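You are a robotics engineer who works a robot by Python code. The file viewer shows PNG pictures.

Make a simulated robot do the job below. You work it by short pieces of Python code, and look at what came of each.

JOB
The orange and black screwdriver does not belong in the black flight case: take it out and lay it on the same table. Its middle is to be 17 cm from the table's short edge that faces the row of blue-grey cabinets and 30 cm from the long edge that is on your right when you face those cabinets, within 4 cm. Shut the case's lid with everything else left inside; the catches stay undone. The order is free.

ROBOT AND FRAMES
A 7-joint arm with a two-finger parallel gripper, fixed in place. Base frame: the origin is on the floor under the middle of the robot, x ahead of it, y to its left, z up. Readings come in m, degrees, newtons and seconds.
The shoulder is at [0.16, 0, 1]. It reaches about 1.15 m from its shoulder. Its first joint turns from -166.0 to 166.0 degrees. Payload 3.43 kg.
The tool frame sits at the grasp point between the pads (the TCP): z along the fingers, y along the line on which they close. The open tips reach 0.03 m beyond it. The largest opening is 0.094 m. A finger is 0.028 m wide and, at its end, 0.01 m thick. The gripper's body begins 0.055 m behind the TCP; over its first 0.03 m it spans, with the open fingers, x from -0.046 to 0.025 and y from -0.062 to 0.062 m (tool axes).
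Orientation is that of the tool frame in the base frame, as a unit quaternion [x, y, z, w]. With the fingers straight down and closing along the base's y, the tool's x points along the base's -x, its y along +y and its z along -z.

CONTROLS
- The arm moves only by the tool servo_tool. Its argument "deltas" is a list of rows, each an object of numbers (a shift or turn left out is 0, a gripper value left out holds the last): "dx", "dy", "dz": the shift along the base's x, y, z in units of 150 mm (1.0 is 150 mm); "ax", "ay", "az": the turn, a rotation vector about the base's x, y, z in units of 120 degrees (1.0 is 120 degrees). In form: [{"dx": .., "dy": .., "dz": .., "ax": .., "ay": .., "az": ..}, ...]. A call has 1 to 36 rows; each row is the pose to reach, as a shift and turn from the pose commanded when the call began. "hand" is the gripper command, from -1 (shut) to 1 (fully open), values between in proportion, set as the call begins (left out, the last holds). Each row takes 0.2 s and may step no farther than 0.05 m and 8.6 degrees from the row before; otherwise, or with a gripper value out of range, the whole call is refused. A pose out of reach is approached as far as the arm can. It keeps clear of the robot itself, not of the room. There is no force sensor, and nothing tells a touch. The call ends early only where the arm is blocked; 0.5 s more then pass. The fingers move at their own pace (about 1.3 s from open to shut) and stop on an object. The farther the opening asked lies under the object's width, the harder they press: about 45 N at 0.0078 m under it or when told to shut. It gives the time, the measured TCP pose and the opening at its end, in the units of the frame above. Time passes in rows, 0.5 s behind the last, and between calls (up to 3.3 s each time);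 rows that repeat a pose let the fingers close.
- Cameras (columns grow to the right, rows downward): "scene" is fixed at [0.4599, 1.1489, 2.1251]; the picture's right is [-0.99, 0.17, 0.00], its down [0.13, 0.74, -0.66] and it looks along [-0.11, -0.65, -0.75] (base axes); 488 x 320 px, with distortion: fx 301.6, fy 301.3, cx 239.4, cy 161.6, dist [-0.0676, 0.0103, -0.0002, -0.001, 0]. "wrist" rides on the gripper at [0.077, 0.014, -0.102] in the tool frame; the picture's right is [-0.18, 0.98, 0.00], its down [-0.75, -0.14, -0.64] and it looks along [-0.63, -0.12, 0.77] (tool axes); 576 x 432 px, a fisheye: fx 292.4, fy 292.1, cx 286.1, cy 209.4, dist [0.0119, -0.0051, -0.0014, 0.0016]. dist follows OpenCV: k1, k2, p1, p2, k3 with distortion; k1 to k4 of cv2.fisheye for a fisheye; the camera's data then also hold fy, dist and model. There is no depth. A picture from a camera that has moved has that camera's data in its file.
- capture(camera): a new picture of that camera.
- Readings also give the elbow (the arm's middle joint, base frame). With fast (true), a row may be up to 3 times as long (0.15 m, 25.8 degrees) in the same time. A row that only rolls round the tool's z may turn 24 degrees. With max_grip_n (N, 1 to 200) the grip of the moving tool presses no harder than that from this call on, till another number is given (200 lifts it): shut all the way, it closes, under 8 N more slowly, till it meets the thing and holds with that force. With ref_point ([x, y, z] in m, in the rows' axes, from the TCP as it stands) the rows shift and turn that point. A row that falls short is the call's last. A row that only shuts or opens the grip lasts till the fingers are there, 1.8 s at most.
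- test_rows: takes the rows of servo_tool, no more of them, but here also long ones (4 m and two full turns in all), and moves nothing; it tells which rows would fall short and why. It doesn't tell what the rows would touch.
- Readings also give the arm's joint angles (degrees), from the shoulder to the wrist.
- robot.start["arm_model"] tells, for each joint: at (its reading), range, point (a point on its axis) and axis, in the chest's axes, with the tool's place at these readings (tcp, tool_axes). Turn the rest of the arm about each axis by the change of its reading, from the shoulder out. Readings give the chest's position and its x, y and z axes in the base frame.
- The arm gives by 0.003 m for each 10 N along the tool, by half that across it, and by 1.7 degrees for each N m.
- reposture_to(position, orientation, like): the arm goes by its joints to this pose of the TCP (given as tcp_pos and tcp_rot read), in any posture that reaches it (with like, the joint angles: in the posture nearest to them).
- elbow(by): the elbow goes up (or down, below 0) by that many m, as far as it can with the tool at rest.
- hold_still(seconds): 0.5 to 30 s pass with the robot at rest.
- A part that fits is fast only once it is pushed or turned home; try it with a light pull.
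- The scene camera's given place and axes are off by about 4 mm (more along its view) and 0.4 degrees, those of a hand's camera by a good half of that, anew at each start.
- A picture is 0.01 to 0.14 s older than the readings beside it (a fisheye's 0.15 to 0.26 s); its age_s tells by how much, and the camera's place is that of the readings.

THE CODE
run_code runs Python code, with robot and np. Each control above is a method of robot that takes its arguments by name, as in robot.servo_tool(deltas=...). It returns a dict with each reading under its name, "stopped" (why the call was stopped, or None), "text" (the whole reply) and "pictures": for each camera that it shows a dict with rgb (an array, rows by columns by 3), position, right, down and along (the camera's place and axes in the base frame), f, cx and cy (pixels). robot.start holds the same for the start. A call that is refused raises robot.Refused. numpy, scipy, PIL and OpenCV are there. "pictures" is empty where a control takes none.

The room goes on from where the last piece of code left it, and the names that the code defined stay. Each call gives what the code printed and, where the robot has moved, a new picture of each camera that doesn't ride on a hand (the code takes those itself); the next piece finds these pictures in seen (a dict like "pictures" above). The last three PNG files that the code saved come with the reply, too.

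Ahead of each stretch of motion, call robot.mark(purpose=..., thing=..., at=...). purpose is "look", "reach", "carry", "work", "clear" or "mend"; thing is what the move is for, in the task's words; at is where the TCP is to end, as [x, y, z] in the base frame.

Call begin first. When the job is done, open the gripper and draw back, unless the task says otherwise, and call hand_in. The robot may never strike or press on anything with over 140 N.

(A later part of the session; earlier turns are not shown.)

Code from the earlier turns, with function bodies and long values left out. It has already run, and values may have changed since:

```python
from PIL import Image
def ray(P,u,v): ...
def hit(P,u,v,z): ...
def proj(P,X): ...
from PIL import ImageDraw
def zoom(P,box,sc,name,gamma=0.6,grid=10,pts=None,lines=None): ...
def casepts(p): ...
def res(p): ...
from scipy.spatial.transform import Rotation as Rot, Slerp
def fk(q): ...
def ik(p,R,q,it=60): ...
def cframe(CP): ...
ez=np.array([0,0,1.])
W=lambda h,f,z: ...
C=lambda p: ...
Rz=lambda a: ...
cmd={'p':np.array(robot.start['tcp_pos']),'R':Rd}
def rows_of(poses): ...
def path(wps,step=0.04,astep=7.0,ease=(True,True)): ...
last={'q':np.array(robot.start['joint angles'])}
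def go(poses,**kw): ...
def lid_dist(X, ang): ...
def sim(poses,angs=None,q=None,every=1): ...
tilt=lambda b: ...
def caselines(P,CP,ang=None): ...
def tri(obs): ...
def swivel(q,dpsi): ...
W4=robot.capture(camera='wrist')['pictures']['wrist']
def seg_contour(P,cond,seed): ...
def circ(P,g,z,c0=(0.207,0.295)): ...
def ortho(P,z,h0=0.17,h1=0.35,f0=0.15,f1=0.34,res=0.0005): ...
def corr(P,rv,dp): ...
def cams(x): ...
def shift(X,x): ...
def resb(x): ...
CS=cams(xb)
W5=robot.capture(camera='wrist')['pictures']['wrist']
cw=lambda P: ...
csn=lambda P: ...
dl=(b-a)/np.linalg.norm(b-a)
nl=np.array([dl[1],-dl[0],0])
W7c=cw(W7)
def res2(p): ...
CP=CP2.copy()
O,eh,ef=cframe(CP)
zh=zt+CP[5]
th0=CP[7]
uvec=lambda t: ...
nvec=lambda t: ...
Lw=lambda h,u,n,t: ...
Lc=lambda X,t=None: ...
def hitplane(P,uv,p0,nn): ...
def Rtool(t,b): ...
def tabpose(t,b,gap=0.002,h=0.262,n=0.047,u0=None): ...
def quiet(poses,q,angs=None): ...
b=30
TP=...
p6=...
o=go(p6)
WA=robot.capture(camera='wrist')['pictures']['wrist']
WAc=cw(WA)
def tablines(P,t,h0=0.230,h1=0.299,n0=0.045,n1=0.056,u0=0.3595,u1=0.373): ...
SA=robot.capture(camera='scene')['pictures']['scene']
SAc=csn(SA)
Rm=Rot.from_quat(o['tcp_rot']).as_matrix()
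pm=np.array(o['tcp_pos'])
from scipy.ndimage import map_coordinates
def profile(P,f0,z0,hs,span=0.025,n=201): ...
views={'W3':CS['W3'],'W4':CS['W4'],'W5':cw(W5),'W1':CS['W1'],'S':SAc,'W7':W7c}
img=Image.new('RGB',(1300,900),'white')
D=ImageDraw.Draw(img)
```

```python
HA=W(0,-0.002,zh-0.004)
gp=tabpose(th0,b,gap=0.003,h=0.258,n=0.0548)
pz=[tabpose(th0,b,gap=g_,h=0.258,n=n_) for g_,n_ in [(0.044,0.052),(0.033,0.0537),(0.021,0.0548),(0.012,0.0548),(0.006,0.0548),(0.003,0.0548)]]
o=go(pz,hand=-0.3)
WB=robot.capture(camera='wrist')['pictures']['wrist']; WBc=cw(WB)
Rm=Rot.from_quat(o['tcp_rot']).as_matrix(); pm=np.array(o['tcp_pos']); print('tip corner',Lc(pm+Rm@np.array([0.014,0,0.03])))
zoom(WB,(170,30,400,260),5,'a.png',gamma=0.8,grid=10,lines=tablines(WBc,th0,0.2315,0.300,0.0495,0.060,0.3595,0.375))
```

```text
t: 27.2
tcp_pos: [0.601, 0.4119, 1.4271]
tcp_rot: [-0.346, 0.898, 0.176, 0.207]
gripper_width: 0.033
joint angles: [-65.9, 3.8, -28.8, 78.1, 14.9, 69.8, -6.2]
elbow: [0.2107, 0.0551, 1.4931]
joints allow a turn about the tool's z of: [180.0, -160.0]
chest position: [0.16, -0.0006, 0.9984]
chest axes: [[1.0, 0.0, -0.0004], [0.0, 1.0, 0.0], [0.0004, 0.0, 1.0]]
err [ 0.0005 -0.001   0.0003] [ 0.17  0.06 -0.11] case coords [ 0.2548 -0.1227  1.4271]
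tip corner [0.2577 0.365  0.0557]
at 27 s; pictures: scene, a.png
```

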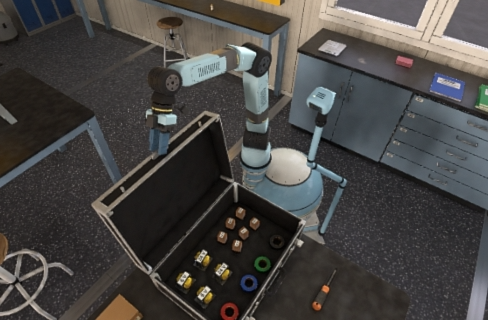

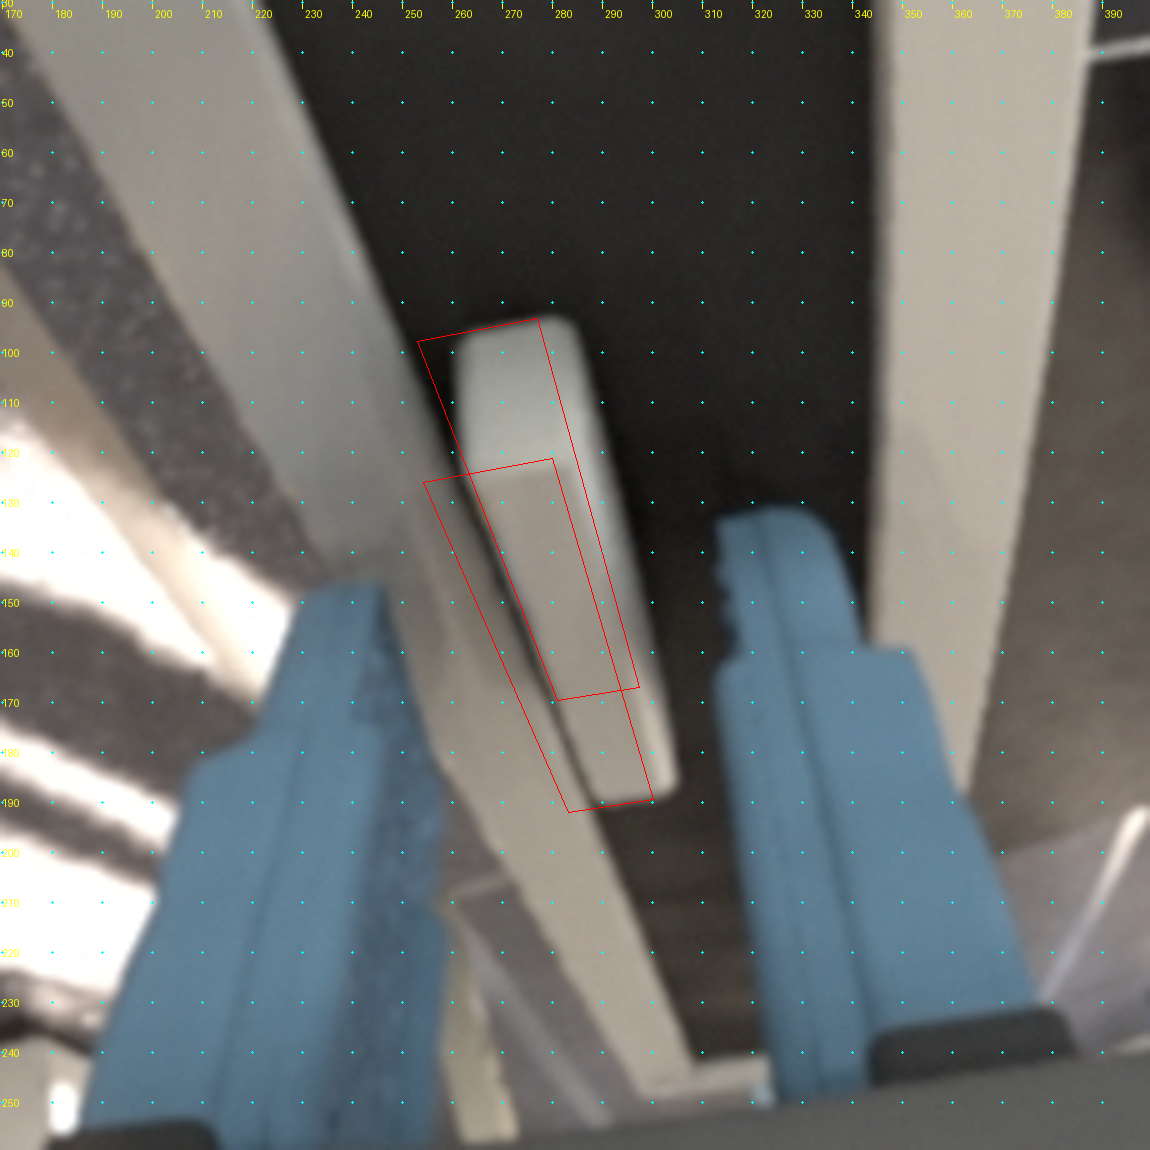

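```python
WB2=robot.capture(camera='wrist')['pictures']['wrist']; WB2c=cw(WB2)
print(WB['position'],WB2['position'],WB['along'],WB2['along'])
print('diff',np.abs(WB2['rgb'].astype(float)-WB['rgb']).mean())
zoom(WB2,(230,70,350,210),8,'a.png',gamma=0.8,grid=10,lines=tablines(WB2c,th0,0.2315,0.300,0.0465,0.057,0.3595,0.375))
for u in (0.357,0.3595,0.362): print(u,'base',[Lc(hitplane(WB2c,uv,Lw(0,u,0,th0),uvec(th0))) for uv in [(260,96.5),(284,92)]])
for u in (0.372,0.375,0.378): print(u,'top',[Lc(hitplane(WB2c,uv,Lw(0,u,0,th0),uvec(th0))) for uv in [(261,123.5),(287,119.5),(288,191.5),(305.5,188.5)]])
for u in (0.359,0.3615,0.364): print(u,'edges',[Lc(hitplane(WB2c,uv,Lw(0,u,0,th0),uvec(th0))) for uv in [(171,33),(217,113),(258,185),(297,248.5),(387,40),(374,130),(363,185)]])
```

```text
[0.5151 0.3346 1.4779] [0.5151 0.3346 1.4779] [ 0.699   0.6161 -0.363 ] [ 0.699   0.6161 -0.363 ]
diff 7.461280435528121
0.357 base [array([0.2342, 0.357 , 0.0575]), array([0.2342, 0.357 , 0.0467])]
0.3595 base [array([0.2316, 0.3595, 0.0569]), array([0.2316, 0.3595, 0.0465])]
0.362 base [array([0.2289, 0.362 , 0.0564]), array([0.2289, 0.362 , 0.0463])]
0.372 top [array([0.2346, 0.372 , 0.0578]), array([0.235, 0.372, 0.047]), array([0.3071, 0.372 , 0.0578]), array([0.3065, 0.372 , 0.0466])]
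0.375 top [array([0.2307, 0.375 , 0.057 ]), array([0.2312, 0.375 , 0.0467]), array([0.3004, 0.375 , 0.0571]), array([0.2998, 0.375 , 0.0463])]
0.378 top [array([0.2269, 0.378 , 0.0563]), array([0.2273, 0.378 , 0.0463]), array([0.2937, 0.378 , 0.0563]), array([0.2931, 0.378 , 0.046 ])]
0.359 edges [array([0.1893, 0.359 , 0.0783]), array([0.2368, 0.359 , 0.0784]), array([0.3176, 0.359 , 0.0793]), array([0.5303, 0.359 , 0.0787]), array([0.2104, 0.359 , 0.0038]), array([0.2716, 0.359 , 0.0038]), array([0.3445, 0.359 , 0.0042])]
0.3615 edges [array([0.1878, 0.3615, 0.0772]), array([0.234 , 0.3615, 0.0773]), array([0.3126, 0.3615, 0.0781]), array([0.5192, 0.3615, 0.0776]), array([0.2083, 0.3615, 0.0048]), array([0.2678, 0.3615, 0.0048]), array([0.3387, 0.3615, 0.0052])]
0.364 edges [array([0.1864, 0.364 , 0.0761]), array([0.2312, 0.364 , 0.0761]), array([0.3075, 0.364 , 0.077 ]), array([0.5081, 0.364 , 0.0765]), array([0.2063, 0.364 , 0.0058]), array([0.2641, 0.364 , 0.0058]), array([0.3328, 0.364 , 0.0062])]
at 27 s; pictures: a.png
```

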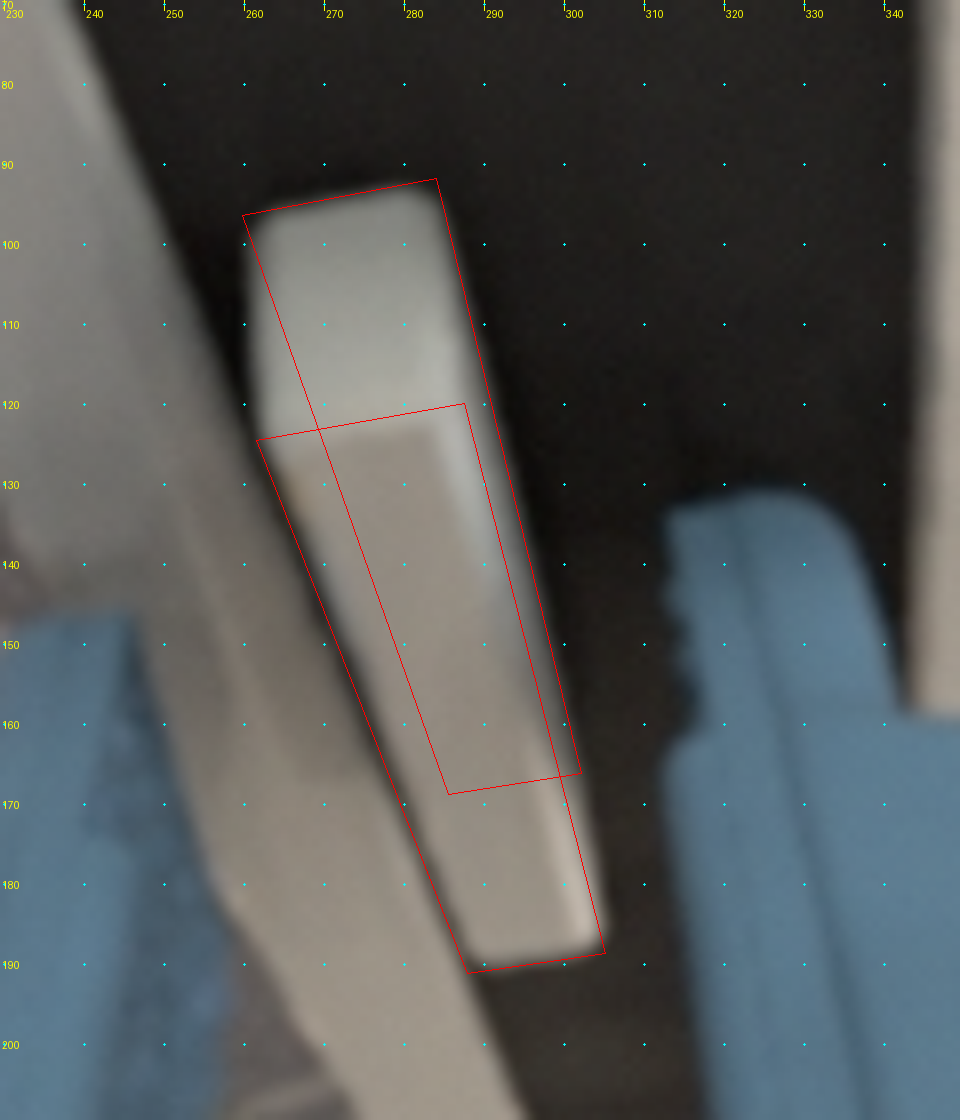

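```python
gp=tabpose(th0,b,gap=0.0005,h=0.258,n=0.0512)
o=go([gp,gp],hand=-1,max_grip_n=25)
WC=robot.capture(camera='wrist')['pictures']['wrist']
zoom(WC,(170,30,400,260),4,'a.png',gamma=0.8,grid=10)
def arc(d):
    Q=Rot.from_rotvec(-np.radians(d)*eh); return HA+Q.apply(gp[0]-HA),Q*gp[1]
ds=np.r_[1,3.5,np.arange(7,88,4.0),90,92]
pa=[arc(d) for d in ds]
q,ob=quiet(pa+[arc(100)],last['q'],th0-np.radians(np.r_[ds,100]))
print(np.c_[np.r_[ds,100],ob][::3].round(2)); print(C(arc(99.9)[0]))
print(robot.test_rows(deltas=rows_of(pa+[arc(96),arc(100)]))['text'])
```

```text
t: 28.1
tcp_pos: [0.5967, 0.415, 1.424]
tcp_rot: [-0.347, 0.898, 0.176, 0.206]
gripper_width: 0.0174
joint angles: [-66.2, 3.6, -28.5, 78.5, 14.5, 69.5, -5.6]
elbow: [0.2076, 0.0559, 1.4954]
joints allow a turn about the tool's z of: [180.0, -160.0]
chest position: [0.1601, -0.0005, 0.9984]
chest axes: [[1.0, 0.0, -0.0005], [0.0, 1.0, -0.0001], [0.0005, 0.0001, 1.0]]
err [-0.001  -0.0007 -0.0009] [0.11 0.15 0.01] case coords [ 0.2539 -0.1174  1.424 ]
[[   1.    -66.9     3.68  -28.09   78.33   13.     69.33   -4.68    0.
     0.18   -0.28   -0.1     1.5 ]
 [  11.    -74.05    4.48  -24.06   75.31   -2.12   70.86    5.47    0.
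     0.18   -0.27   -0.08    1.49]
 [  23.    -82.17    7.95  -20.25   71.82  -17.78   75.4    14.87    0.
     0.17   -0.25   -0.05    1.49]
 [  35.    -89.6    13.55  -18.19   68.64  -30.14   81.13   20.86    0.
     0.15   -0.23   -0.      1.48]
 [  47.    -95.89   20.58  -17.7    65.91  -39.59   86.65   24.07    0.
     0.14   -0.2     0.05    1.45]
 [  59.   -100.85   28.43  -18.24   63.82  -46.9    91.31   25.47    0.
     0.13   -0.18    0.12    1.42]
 [  71.   -104.54   36.65  -19.33   62.5   -52.77   95.02   25.9     0.
     0.12   -0.17    0.17    1.38]
 [  83.   -107.19   44.95  -20.71   62.04  -57.72   97.89   25.94    0.
     0.11   -0.16    0.23    1.32]
 [  92.   -108.62   51.11  -21.84   62.3   -61.03   99.61   25.95    0.
     0.1    -0.15    0.26    1.28]]
[0.2551 0.3966 1.0882]
every row is in reach
at 28 s; pictures: scene, a.png
```

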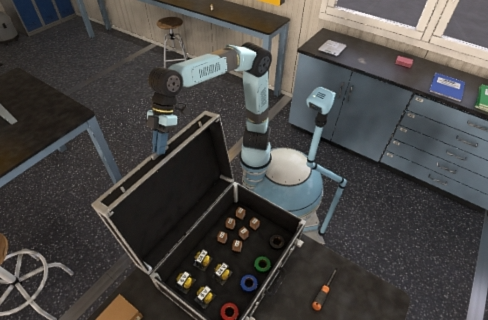

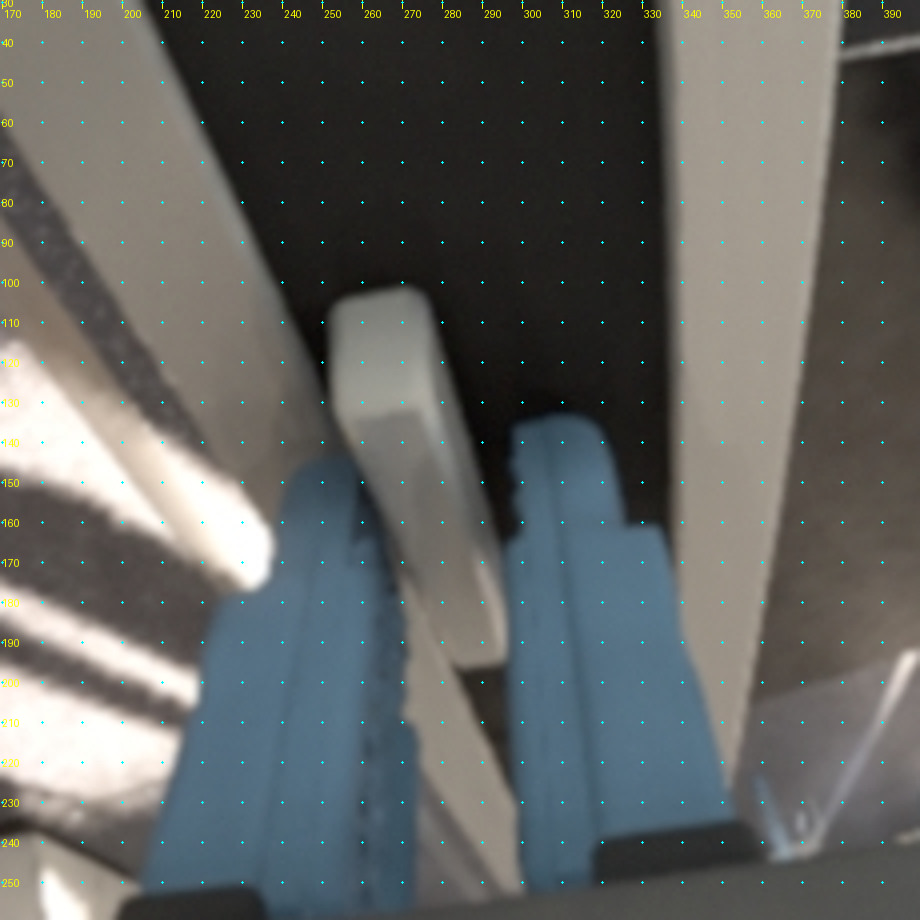

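```python
r_=robot.capture(camera='wrist'); WC=r_['pictures']['wrist']; print({k:v for k,v in r_.items() if k!='pictures'})
zoom(WC,(170,30,400,260),4,'a.png',gamma=0.8,grid=10)
```

```text
{'stopped': None, 'text': 'taken', 'taken': ''}
at 28 s; pictures: a.png
```

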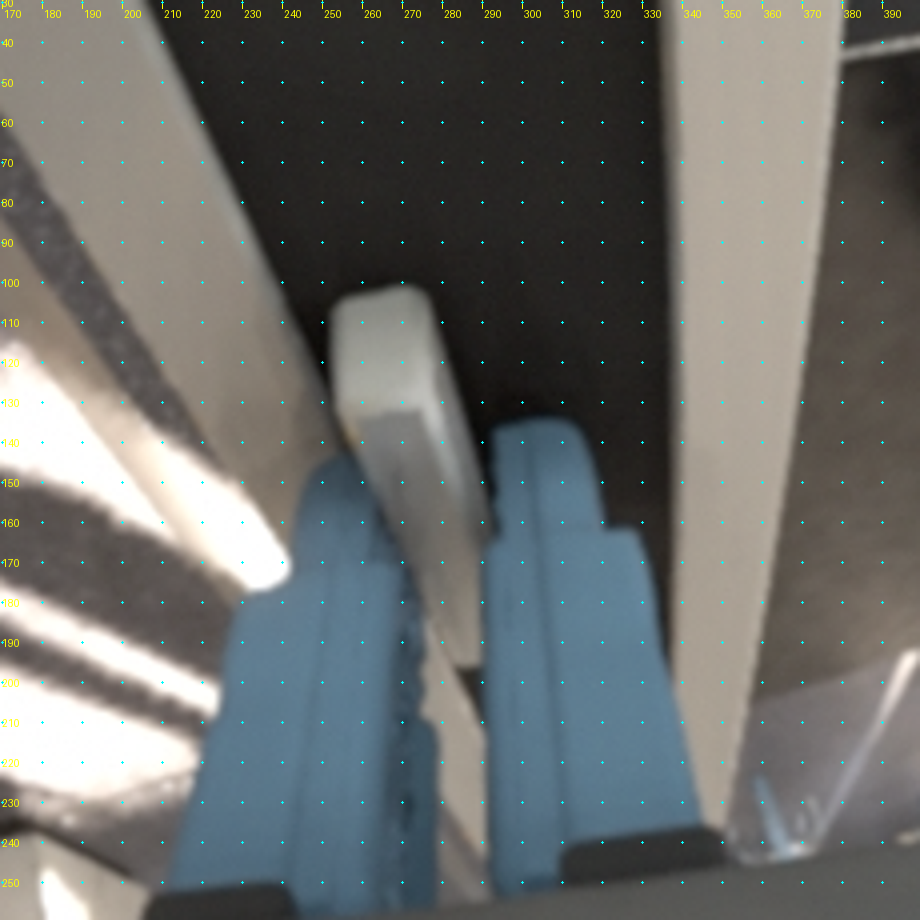

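```python
o=robot.hold_still(seconds=0.5); print(o['text'])
WC=robot.capture(camera='wrist')['pictures']['wrist']
zoom(WC,(170,30,400,260),4,'a.png',gamma=0.8,grid=10)
```

```text
t: 28.9
tcp_pos: [0.5978, 0.415, 1.4244]
tcp_rot: [-0.348, 0.897, 0.177, 0.207]
gripper_width: 0.0099
joint angles: [-66.0, 3.7, -28.5, 78.4, 14.7, 69.5, -6.0]
elbow: [0.2052, 0.0561, 1.4934]
chest position: [0.1602, -0.0006, 0.9983]
chest axes: [[1.0, 0.0, -0.0006], [0.0, 1.0, 0.0], [0.0006, 0.0, 1.0]]
at 29 s; pictures: scene, a.png
```

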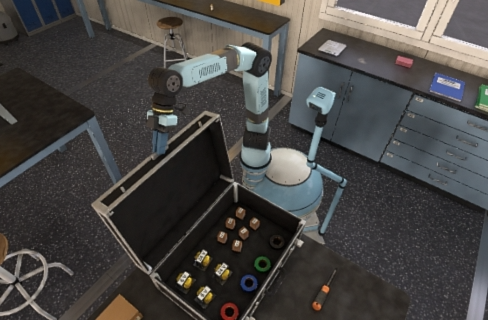

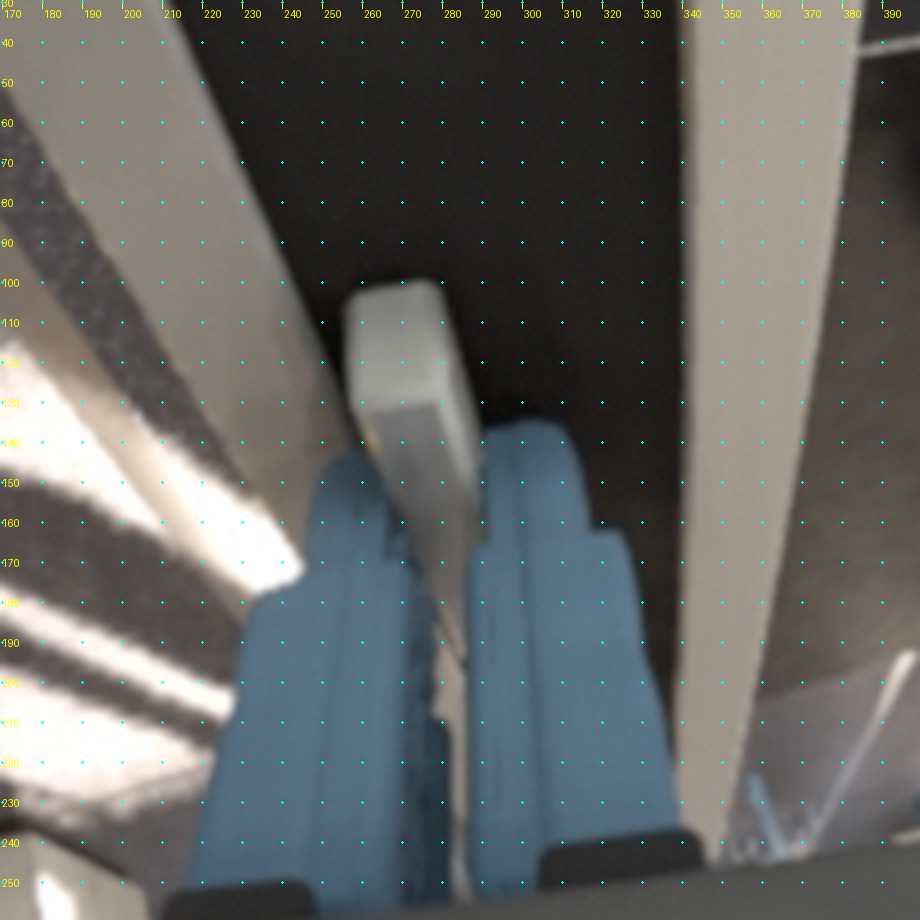

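```python
robot.mark(purpose='work',thing="flight case's lid",at=[float(v) for v in arc(99.6)[0]])
o=go([arc(d) for d in [1,3.5,7,11,15,19,23,27,31,35,39,42.5,45,46]])
WD=robot.capture(camera='wrist')['pictures']['wrist']
zoom(WD,(170,30,400,260),4,'a.png',gamma=0.8,grid=10)
```

```text
t: 32.0
tcp_pos: [0.3751, 0.6371, 1.3888]
tcp_rot: [-0.426, 0.817, -0.186, 0.342]
gripper_width: 0.0099
joint angles: [-96.2, 20.2, -18.7, 65.9, -38.7, 86.5, 23.5]
elbow: [0.1502, 0.2105, 1.4537]
joints allow a turn about the tool's z of: [150.0, -200.0]
chest position: [0.1598, -0.0006, 0.9984]
chest axes: [[1.0, 0.0, -0.0002], [0.0, 1.0, 0.0], [0.0002, 0.0, 1.0]]
err [-0.0024  0.0005 -0.0019] [-0.29 -0.13  0.02] case coords [0.2538 0.1963 1.3888]
at 32 s; pictures: scene, a.png
```

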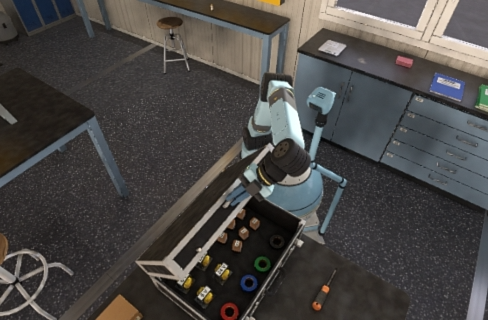

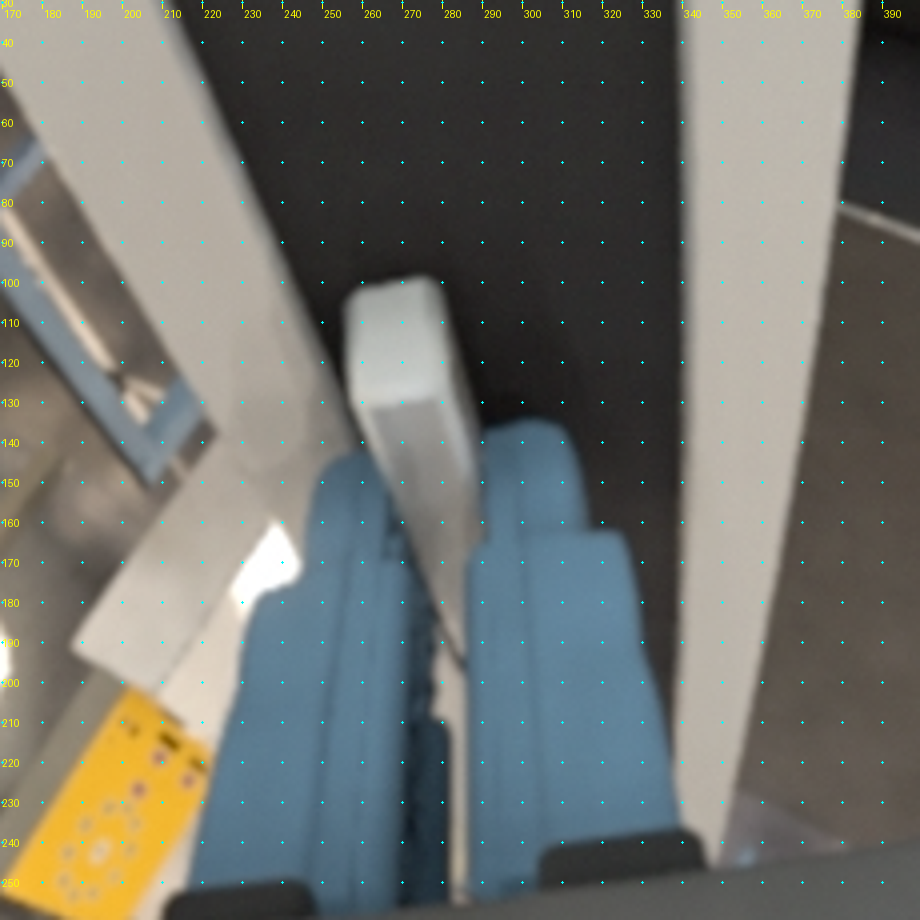

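```python
o=go([arc(d) for d in [47,49.5,53,57,61,65,69,73,77,81,85,88.5,91.5,93.5,94.5]])
WE=robot.capture(camera='wrist')['pictures']['wrist']; WEc=cw(WE)
zoom(WE,(150,0,576,300),3,'a.png',gamma=0.8,grid=10,lines=caselines(WEc,np.r_[CP[:5],CP[5]-0.0047,CP[6:]],0)[3:4]+caselines(WEc,np.r_[CP[:5],CP[5]-0.0047,CP[6:]],0)[2:3])
```

```text
t: 35.5
tcp_pos: [0.2389, 0.7739, 1.1232]
tcp_rot: [-0.432, 0.594, -0.531, 0.424]
gripper_width: 0.0098
joint angles: [-109.0, 52.9, -22.3, 62.6, -61.8, 100.3, 25.9]
elbow: [0.0403, 0.4047, 1.2716]
joints allow a turn about the tool's z of: [150.0, -200.0]
chest position: [0.1598, -0.0006, 0.9984]
chest axes: [[1.0, 0.0, -0.0002], [0.0, 1.0, 0.0], [0.0002, 0.0, 1.0]]
err [-0.0001 -0.0015 -0.0023] [-0.1  -0.1  -0.39] case coords [0.254  0.3894 1.1232]
at 36 s; pictures: scene, a.png
```

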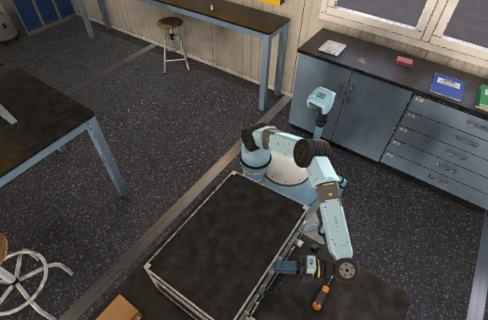

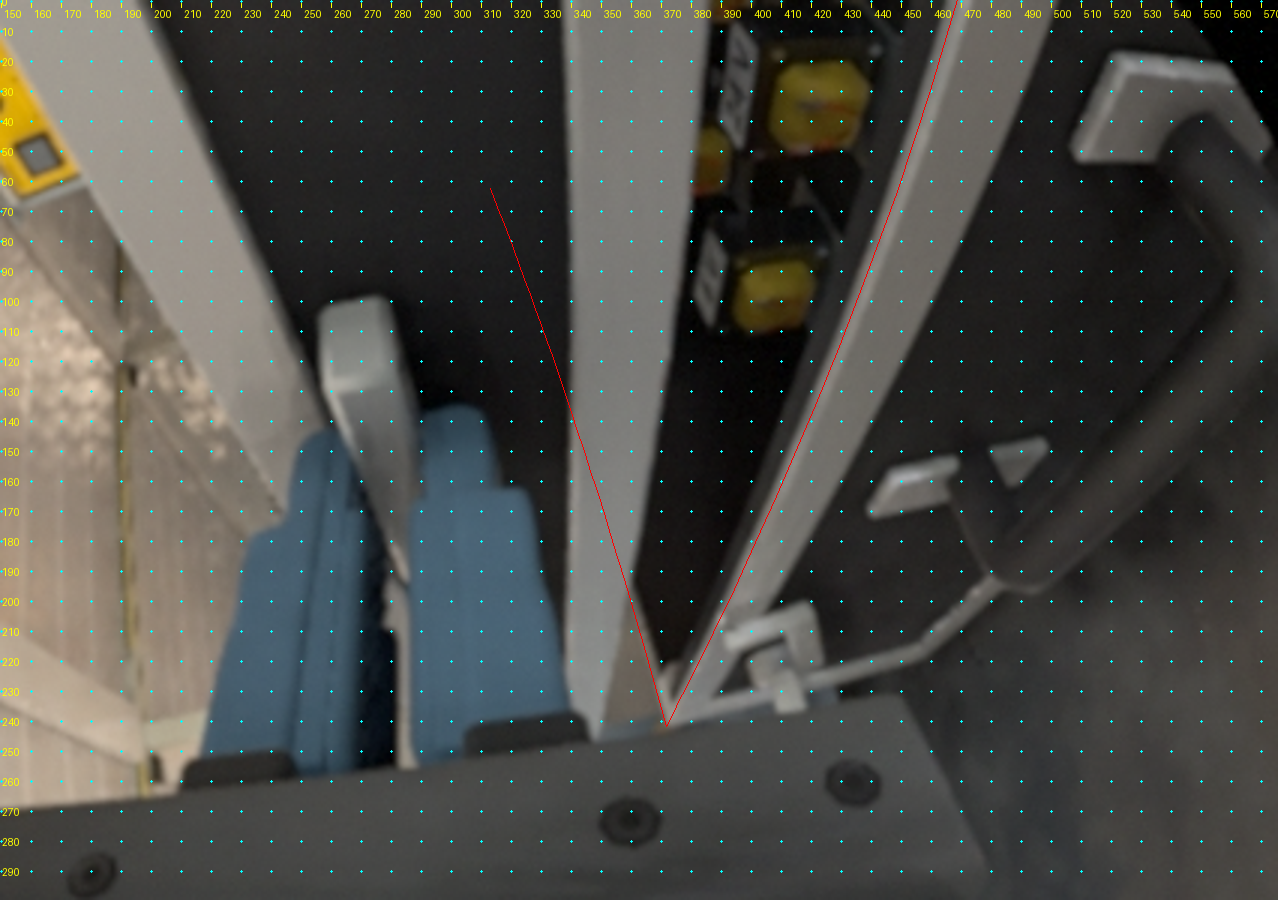

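```python
o=go([arc(d) for d in [95.5,97,98.2,99.0,99.5,99.9]])
WF=robot.capture(camera='wrist')['pictures']['wrist']
zoom(WF,(150,0,576,300),3,'a.png',gamma=0.8,grid=0)
```

```text
t: 36.9
tcp_pos: [0.2347, 0.7784, 1.0904]
tcp_rot: [0.428, -0.562, 0.563, -0.429]
gripper_width: 0.0099
joint angles: [-109.6, 56.2, -23.0, 63.0, -63.7, 101.1, 25.9]
elbow: [0.0293, 0.4176, 1.243]
joints allow a turn about the tool's z of: [150.0, -200.0]
chest position: [0.1597, -0.0009, 0.9984]
chest axes: [[1.0, 0.0, -0.0001], [0.0, 1.0, 0.0003], [0.0001, -0.0003, 1.0]]
err [ 0.0001 -0.0015  0.0022] [ 0.06 -0.03 -0.32] case coords [0.2542 0.3955 1.0904]
at 37 s; pictures: scene, a.png
```

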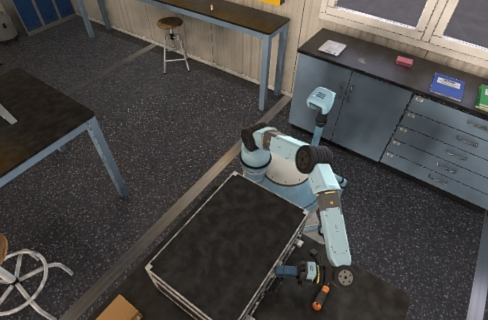

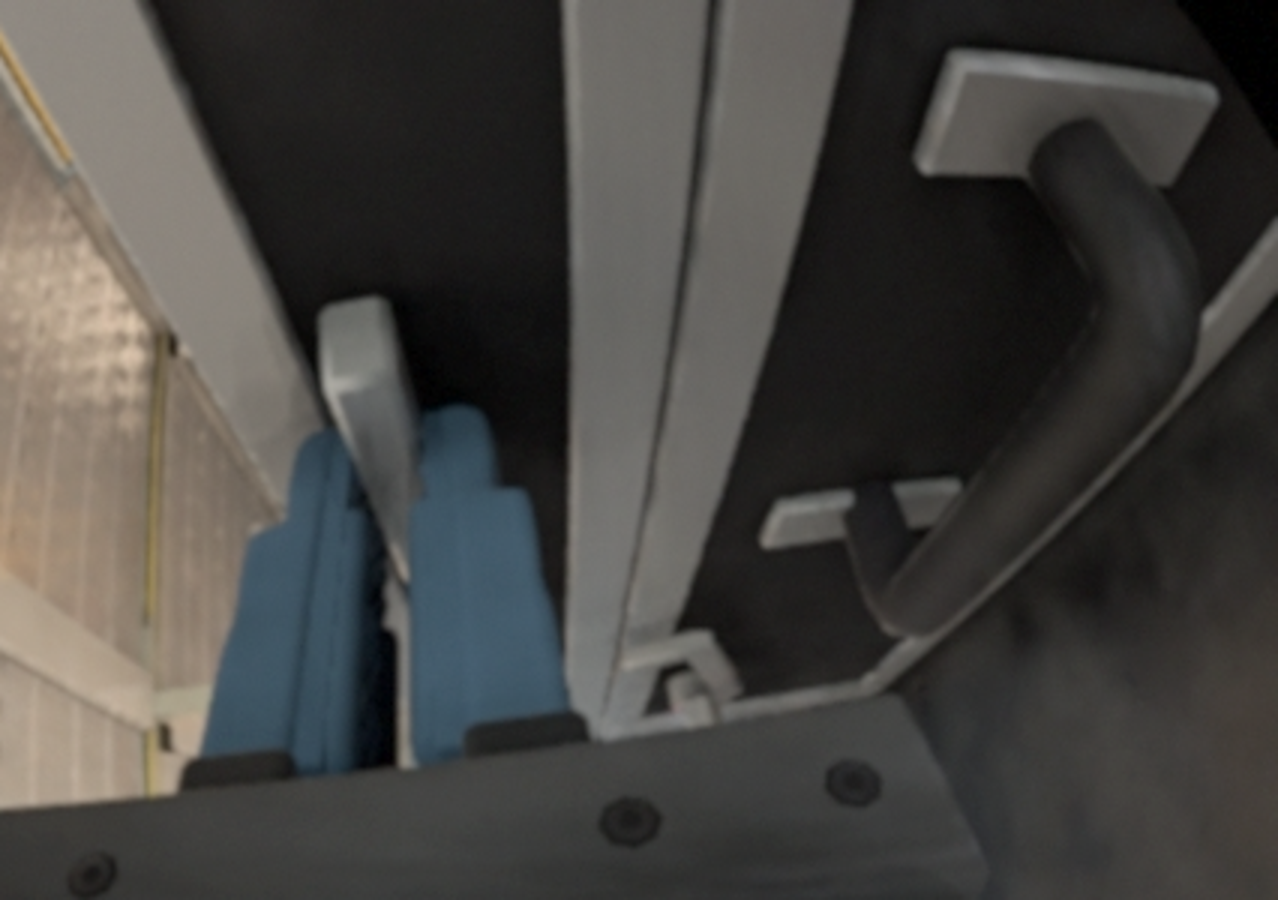

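```python
pc,Rc=cmd['p'].copy(),cmd['R']; zc=Rc.apply([0,0,1.])
Rup=Rot.from_rotvec(np.radians(25)*eh)*Rc
p7=path([(pc-0.04*zc+0.002*ez,Rc),(pc-0.065*zc+0.06*ez,Rot.from_rotvec(np.radians(8)*eh)*Rc),(pc-0.07*zc+0.17*ez,Rup)],step=0.03)
q,oa=quiet(p7,last['q'],np.zeros(len(p7)))
for (p,R),row in zip(p7,oa): print(C(p).round(3),row[:7].round(0),row[7:9].round(3),'tool',lid_dist(p+R.apply(TP),0).min().round(3))
t_=robot.test_rows(deltas=rows_of(p7))['text']; print(t_)
if 'every row' in t_ and oa[:,8].min()>0.085:
    robot.mark(purpose='clear',thing="flight case's lid",at=[float(v) for v in p7[-1][0]])
    o=go([(pc,Rc)],hand=-0.15)
    if o['gripper_width']>0.025:
        o=go(p7,hand=1)
```

```text
[0.251 0.404 1.088] [-110.   57.  -23.   62.  -64.  102.   26.] [0.    0.101] tool 0.01
[0.242 0.42  1.089] [-111.   58.  -23.   60.  -63.  103.   25.] [0.    0.107] tool 0.025
[0.23  0.44  1.099] [-111.   58.  -22.   56.  -62.  105.   24.] [0.   0.12] tool 0.047
[0.225 0.449 1.124] [-111.   57.  -21.   53.  -61.  106.   22.] [0.    0.135] tool 0.058
[0.223 0.453 1.15 ] [-111.   56.  -21.   51.  -60.  106.   21.] [0.   0.15] tool 0.065
[0.221 0.455 1.177] [-110.   55.  -20.   48.  -58.  107.   21.] [0.    0.166] tool 0.071
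[0.221 0.456 1.204] [-110.   54.  -20.   45.  -57.  107.   20.] [0.    0.182] tool 0.083
[0.22  0.457 1.231] [-109.   53.  -19.   41.  -55.  108.   19.] [0.    0.197] tool 0.101
[0.22  0.457 1.249] [-108.   53.  -18.   37.  -54.  109.   18.] [0.    0.202] tool 0.114
[0.22  0.457 1.258] [-108.   53.  -18.   36.  -54.  109.   18.] [0.    0.203] tool 0.121
every row is in reach
t: 37.9
tcp_pos: [0.2341, 0.781, 1.0874]
tcp_rot: [0.429, -0.561, 0.563, -0.43]
gripper_width: 0.0398
joint angles: [-109.5, 56.4, -23.0, 62.8, -63.7, 101.0, 25.9]
elbow: [0.029, 0.4156, 1.2427]
joints allow a turn about the tool's z of: [150.0, -200.0]
chest position: [0.1598, -0.0005, 0.9984]
chest axes: [[1.0, 0.0, -0.0002], [0.0, 1.0, -0.0001], [0.0002, 0.0001, 1.0]]
err [-0.0005  0.0011 -0.0008] [-0.   -0.08 -0.15] case coords [0.2556 0.3978 1.0874]
t: 40.4
tcp_pos: [0.1652, 0.7975, 1.2589]
tcp_rot: [-0.44, 0.699, -0.398, 0.399]
gripper_width: 0.0942
joint angles: [-107.7, 52.6, -18.4, 35.8, -53.9, 109.5, 17.5]
elbow: [0.0461, 0.4063, 1.2692]
joints allow a turn about the tool's z of: [160.0, -190.0]
chest position: [0.1598, -0.0005, 0.9984]
chest axes: [[1.0, 0.0, -0.0002], [0.0, 1.0, -0.0001], [0.0002, 0.0001, 1.0]]
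err [-0.0018 -0.0006  0.0008] [-0.16  0.05 -0.07] case coords [0.2185 0.4581 1.2589]
at 40 s; pictures: scene
```

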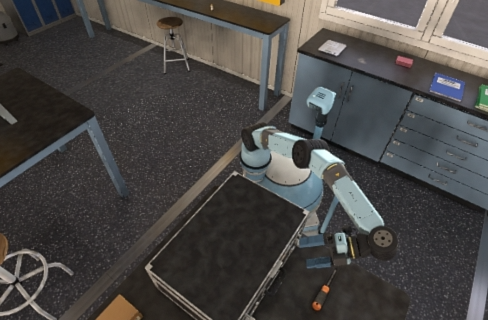

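```python
SF=robot.capture(camera='scene')['pictures']['scene']; SFc=csn(SF)
WG=robot.capture(camera='wrist')['pictures']['wrist']
zt_=0.90
tip=hit(SAc,335,269.3,0.91); butt=hit(SAc,315.3,309.8,0.917); mid=(tip+butt)/2
e1=np.array([hit(SFc,*p,zt_) for p in [(325,245.7),(350,260.3),(380,278.5),(402,292)]]); e2=np.array([hit(SFc,*p,zt_) for p in [(409.5,300),(407,310),(404,319)]])
print('length',np.linalg.norm(tip-butt),'from short edge',((mid-e1)@dl).round(3),'from long edge',((mid-e2)@nl).round(3))
zoom(SF,(130,160,420,320),5,'a.png',gamma=0.6,grid=0,pts=[(335,269.3),(315.3,309.8),proj(SFc,mid)[0]]+list(proj(SFc,e1))+list(proj(SFc,e2)),lines=caselines(SFc,np.r_[CP[:5],CP[5]-0.0047,CP[6:]],0))
zoom(WG,(0,0,576,330),2,'b.png',gamma=0.7,grid=0)
```

```text
length 0.19404418553205474 from short edge [0.176 0.176 0.173 0.17 ] from long edge [0.3   0.303 0.303]
at 40 s; pictures: a.png, b.png
```

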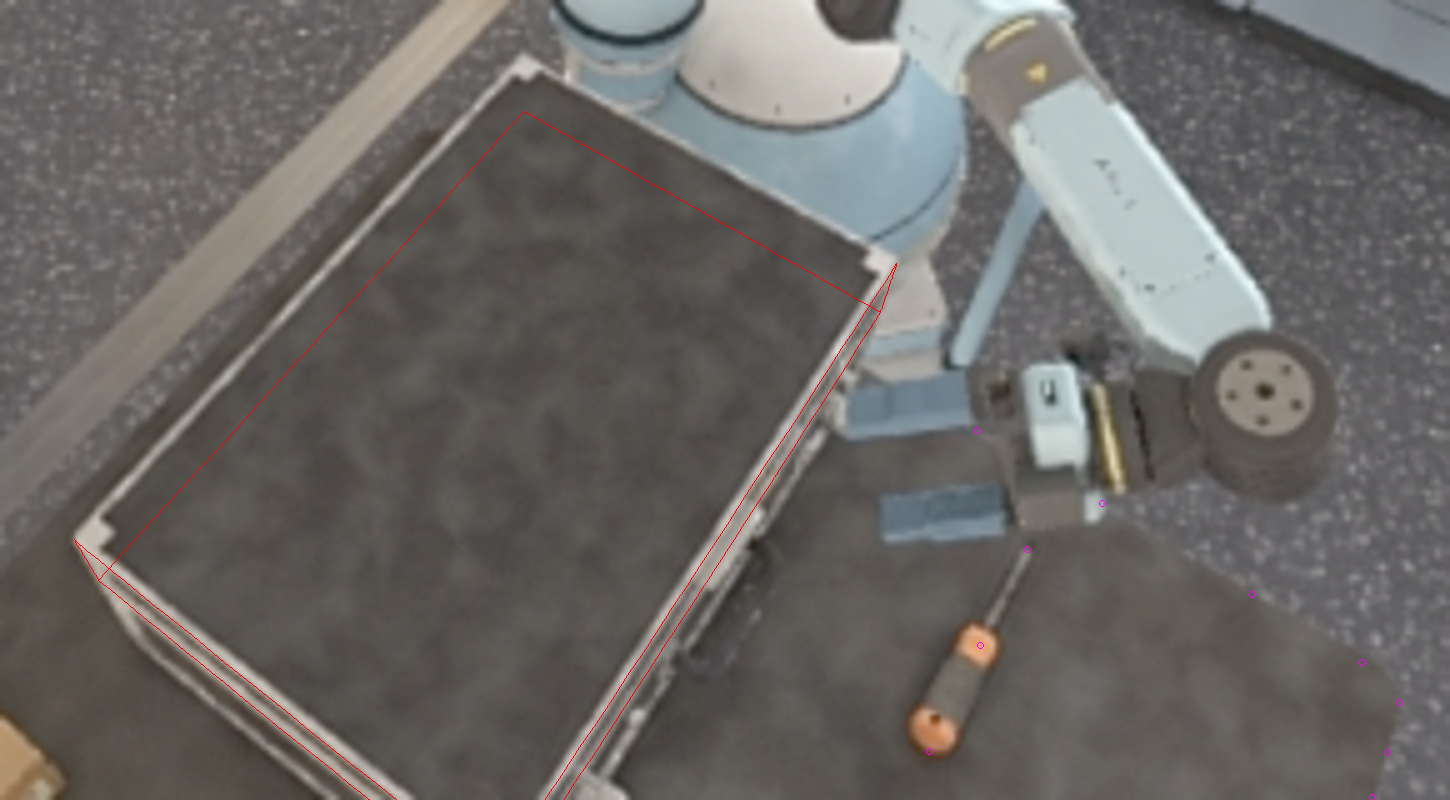

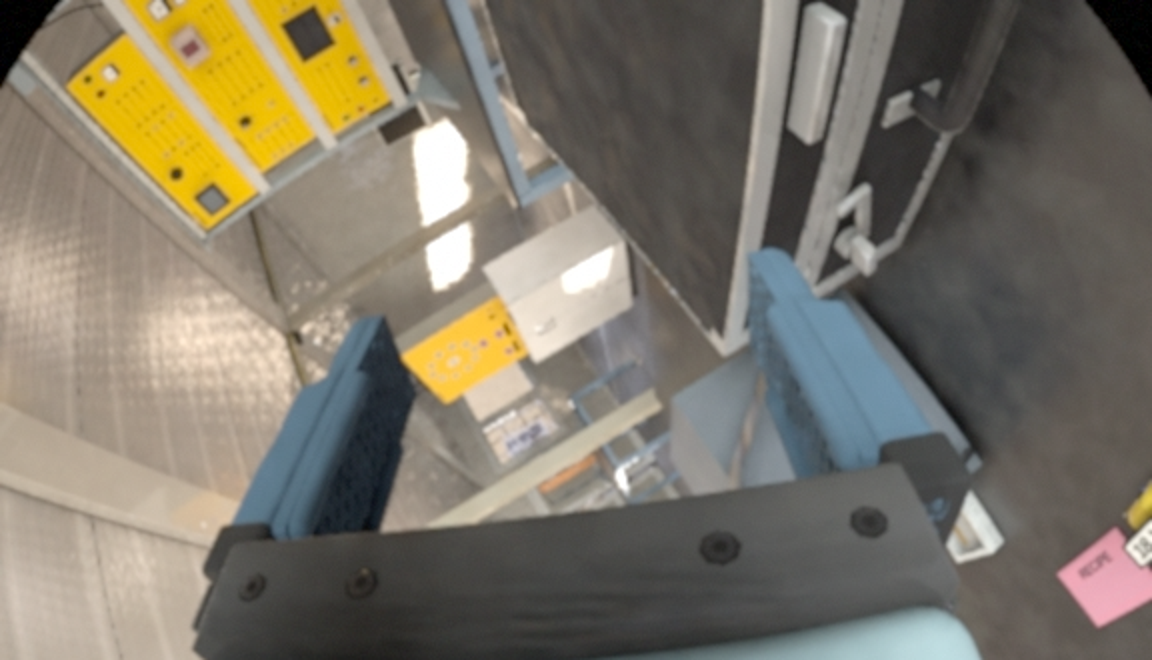

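Request:
hand_in()

```text
Handed in.
```

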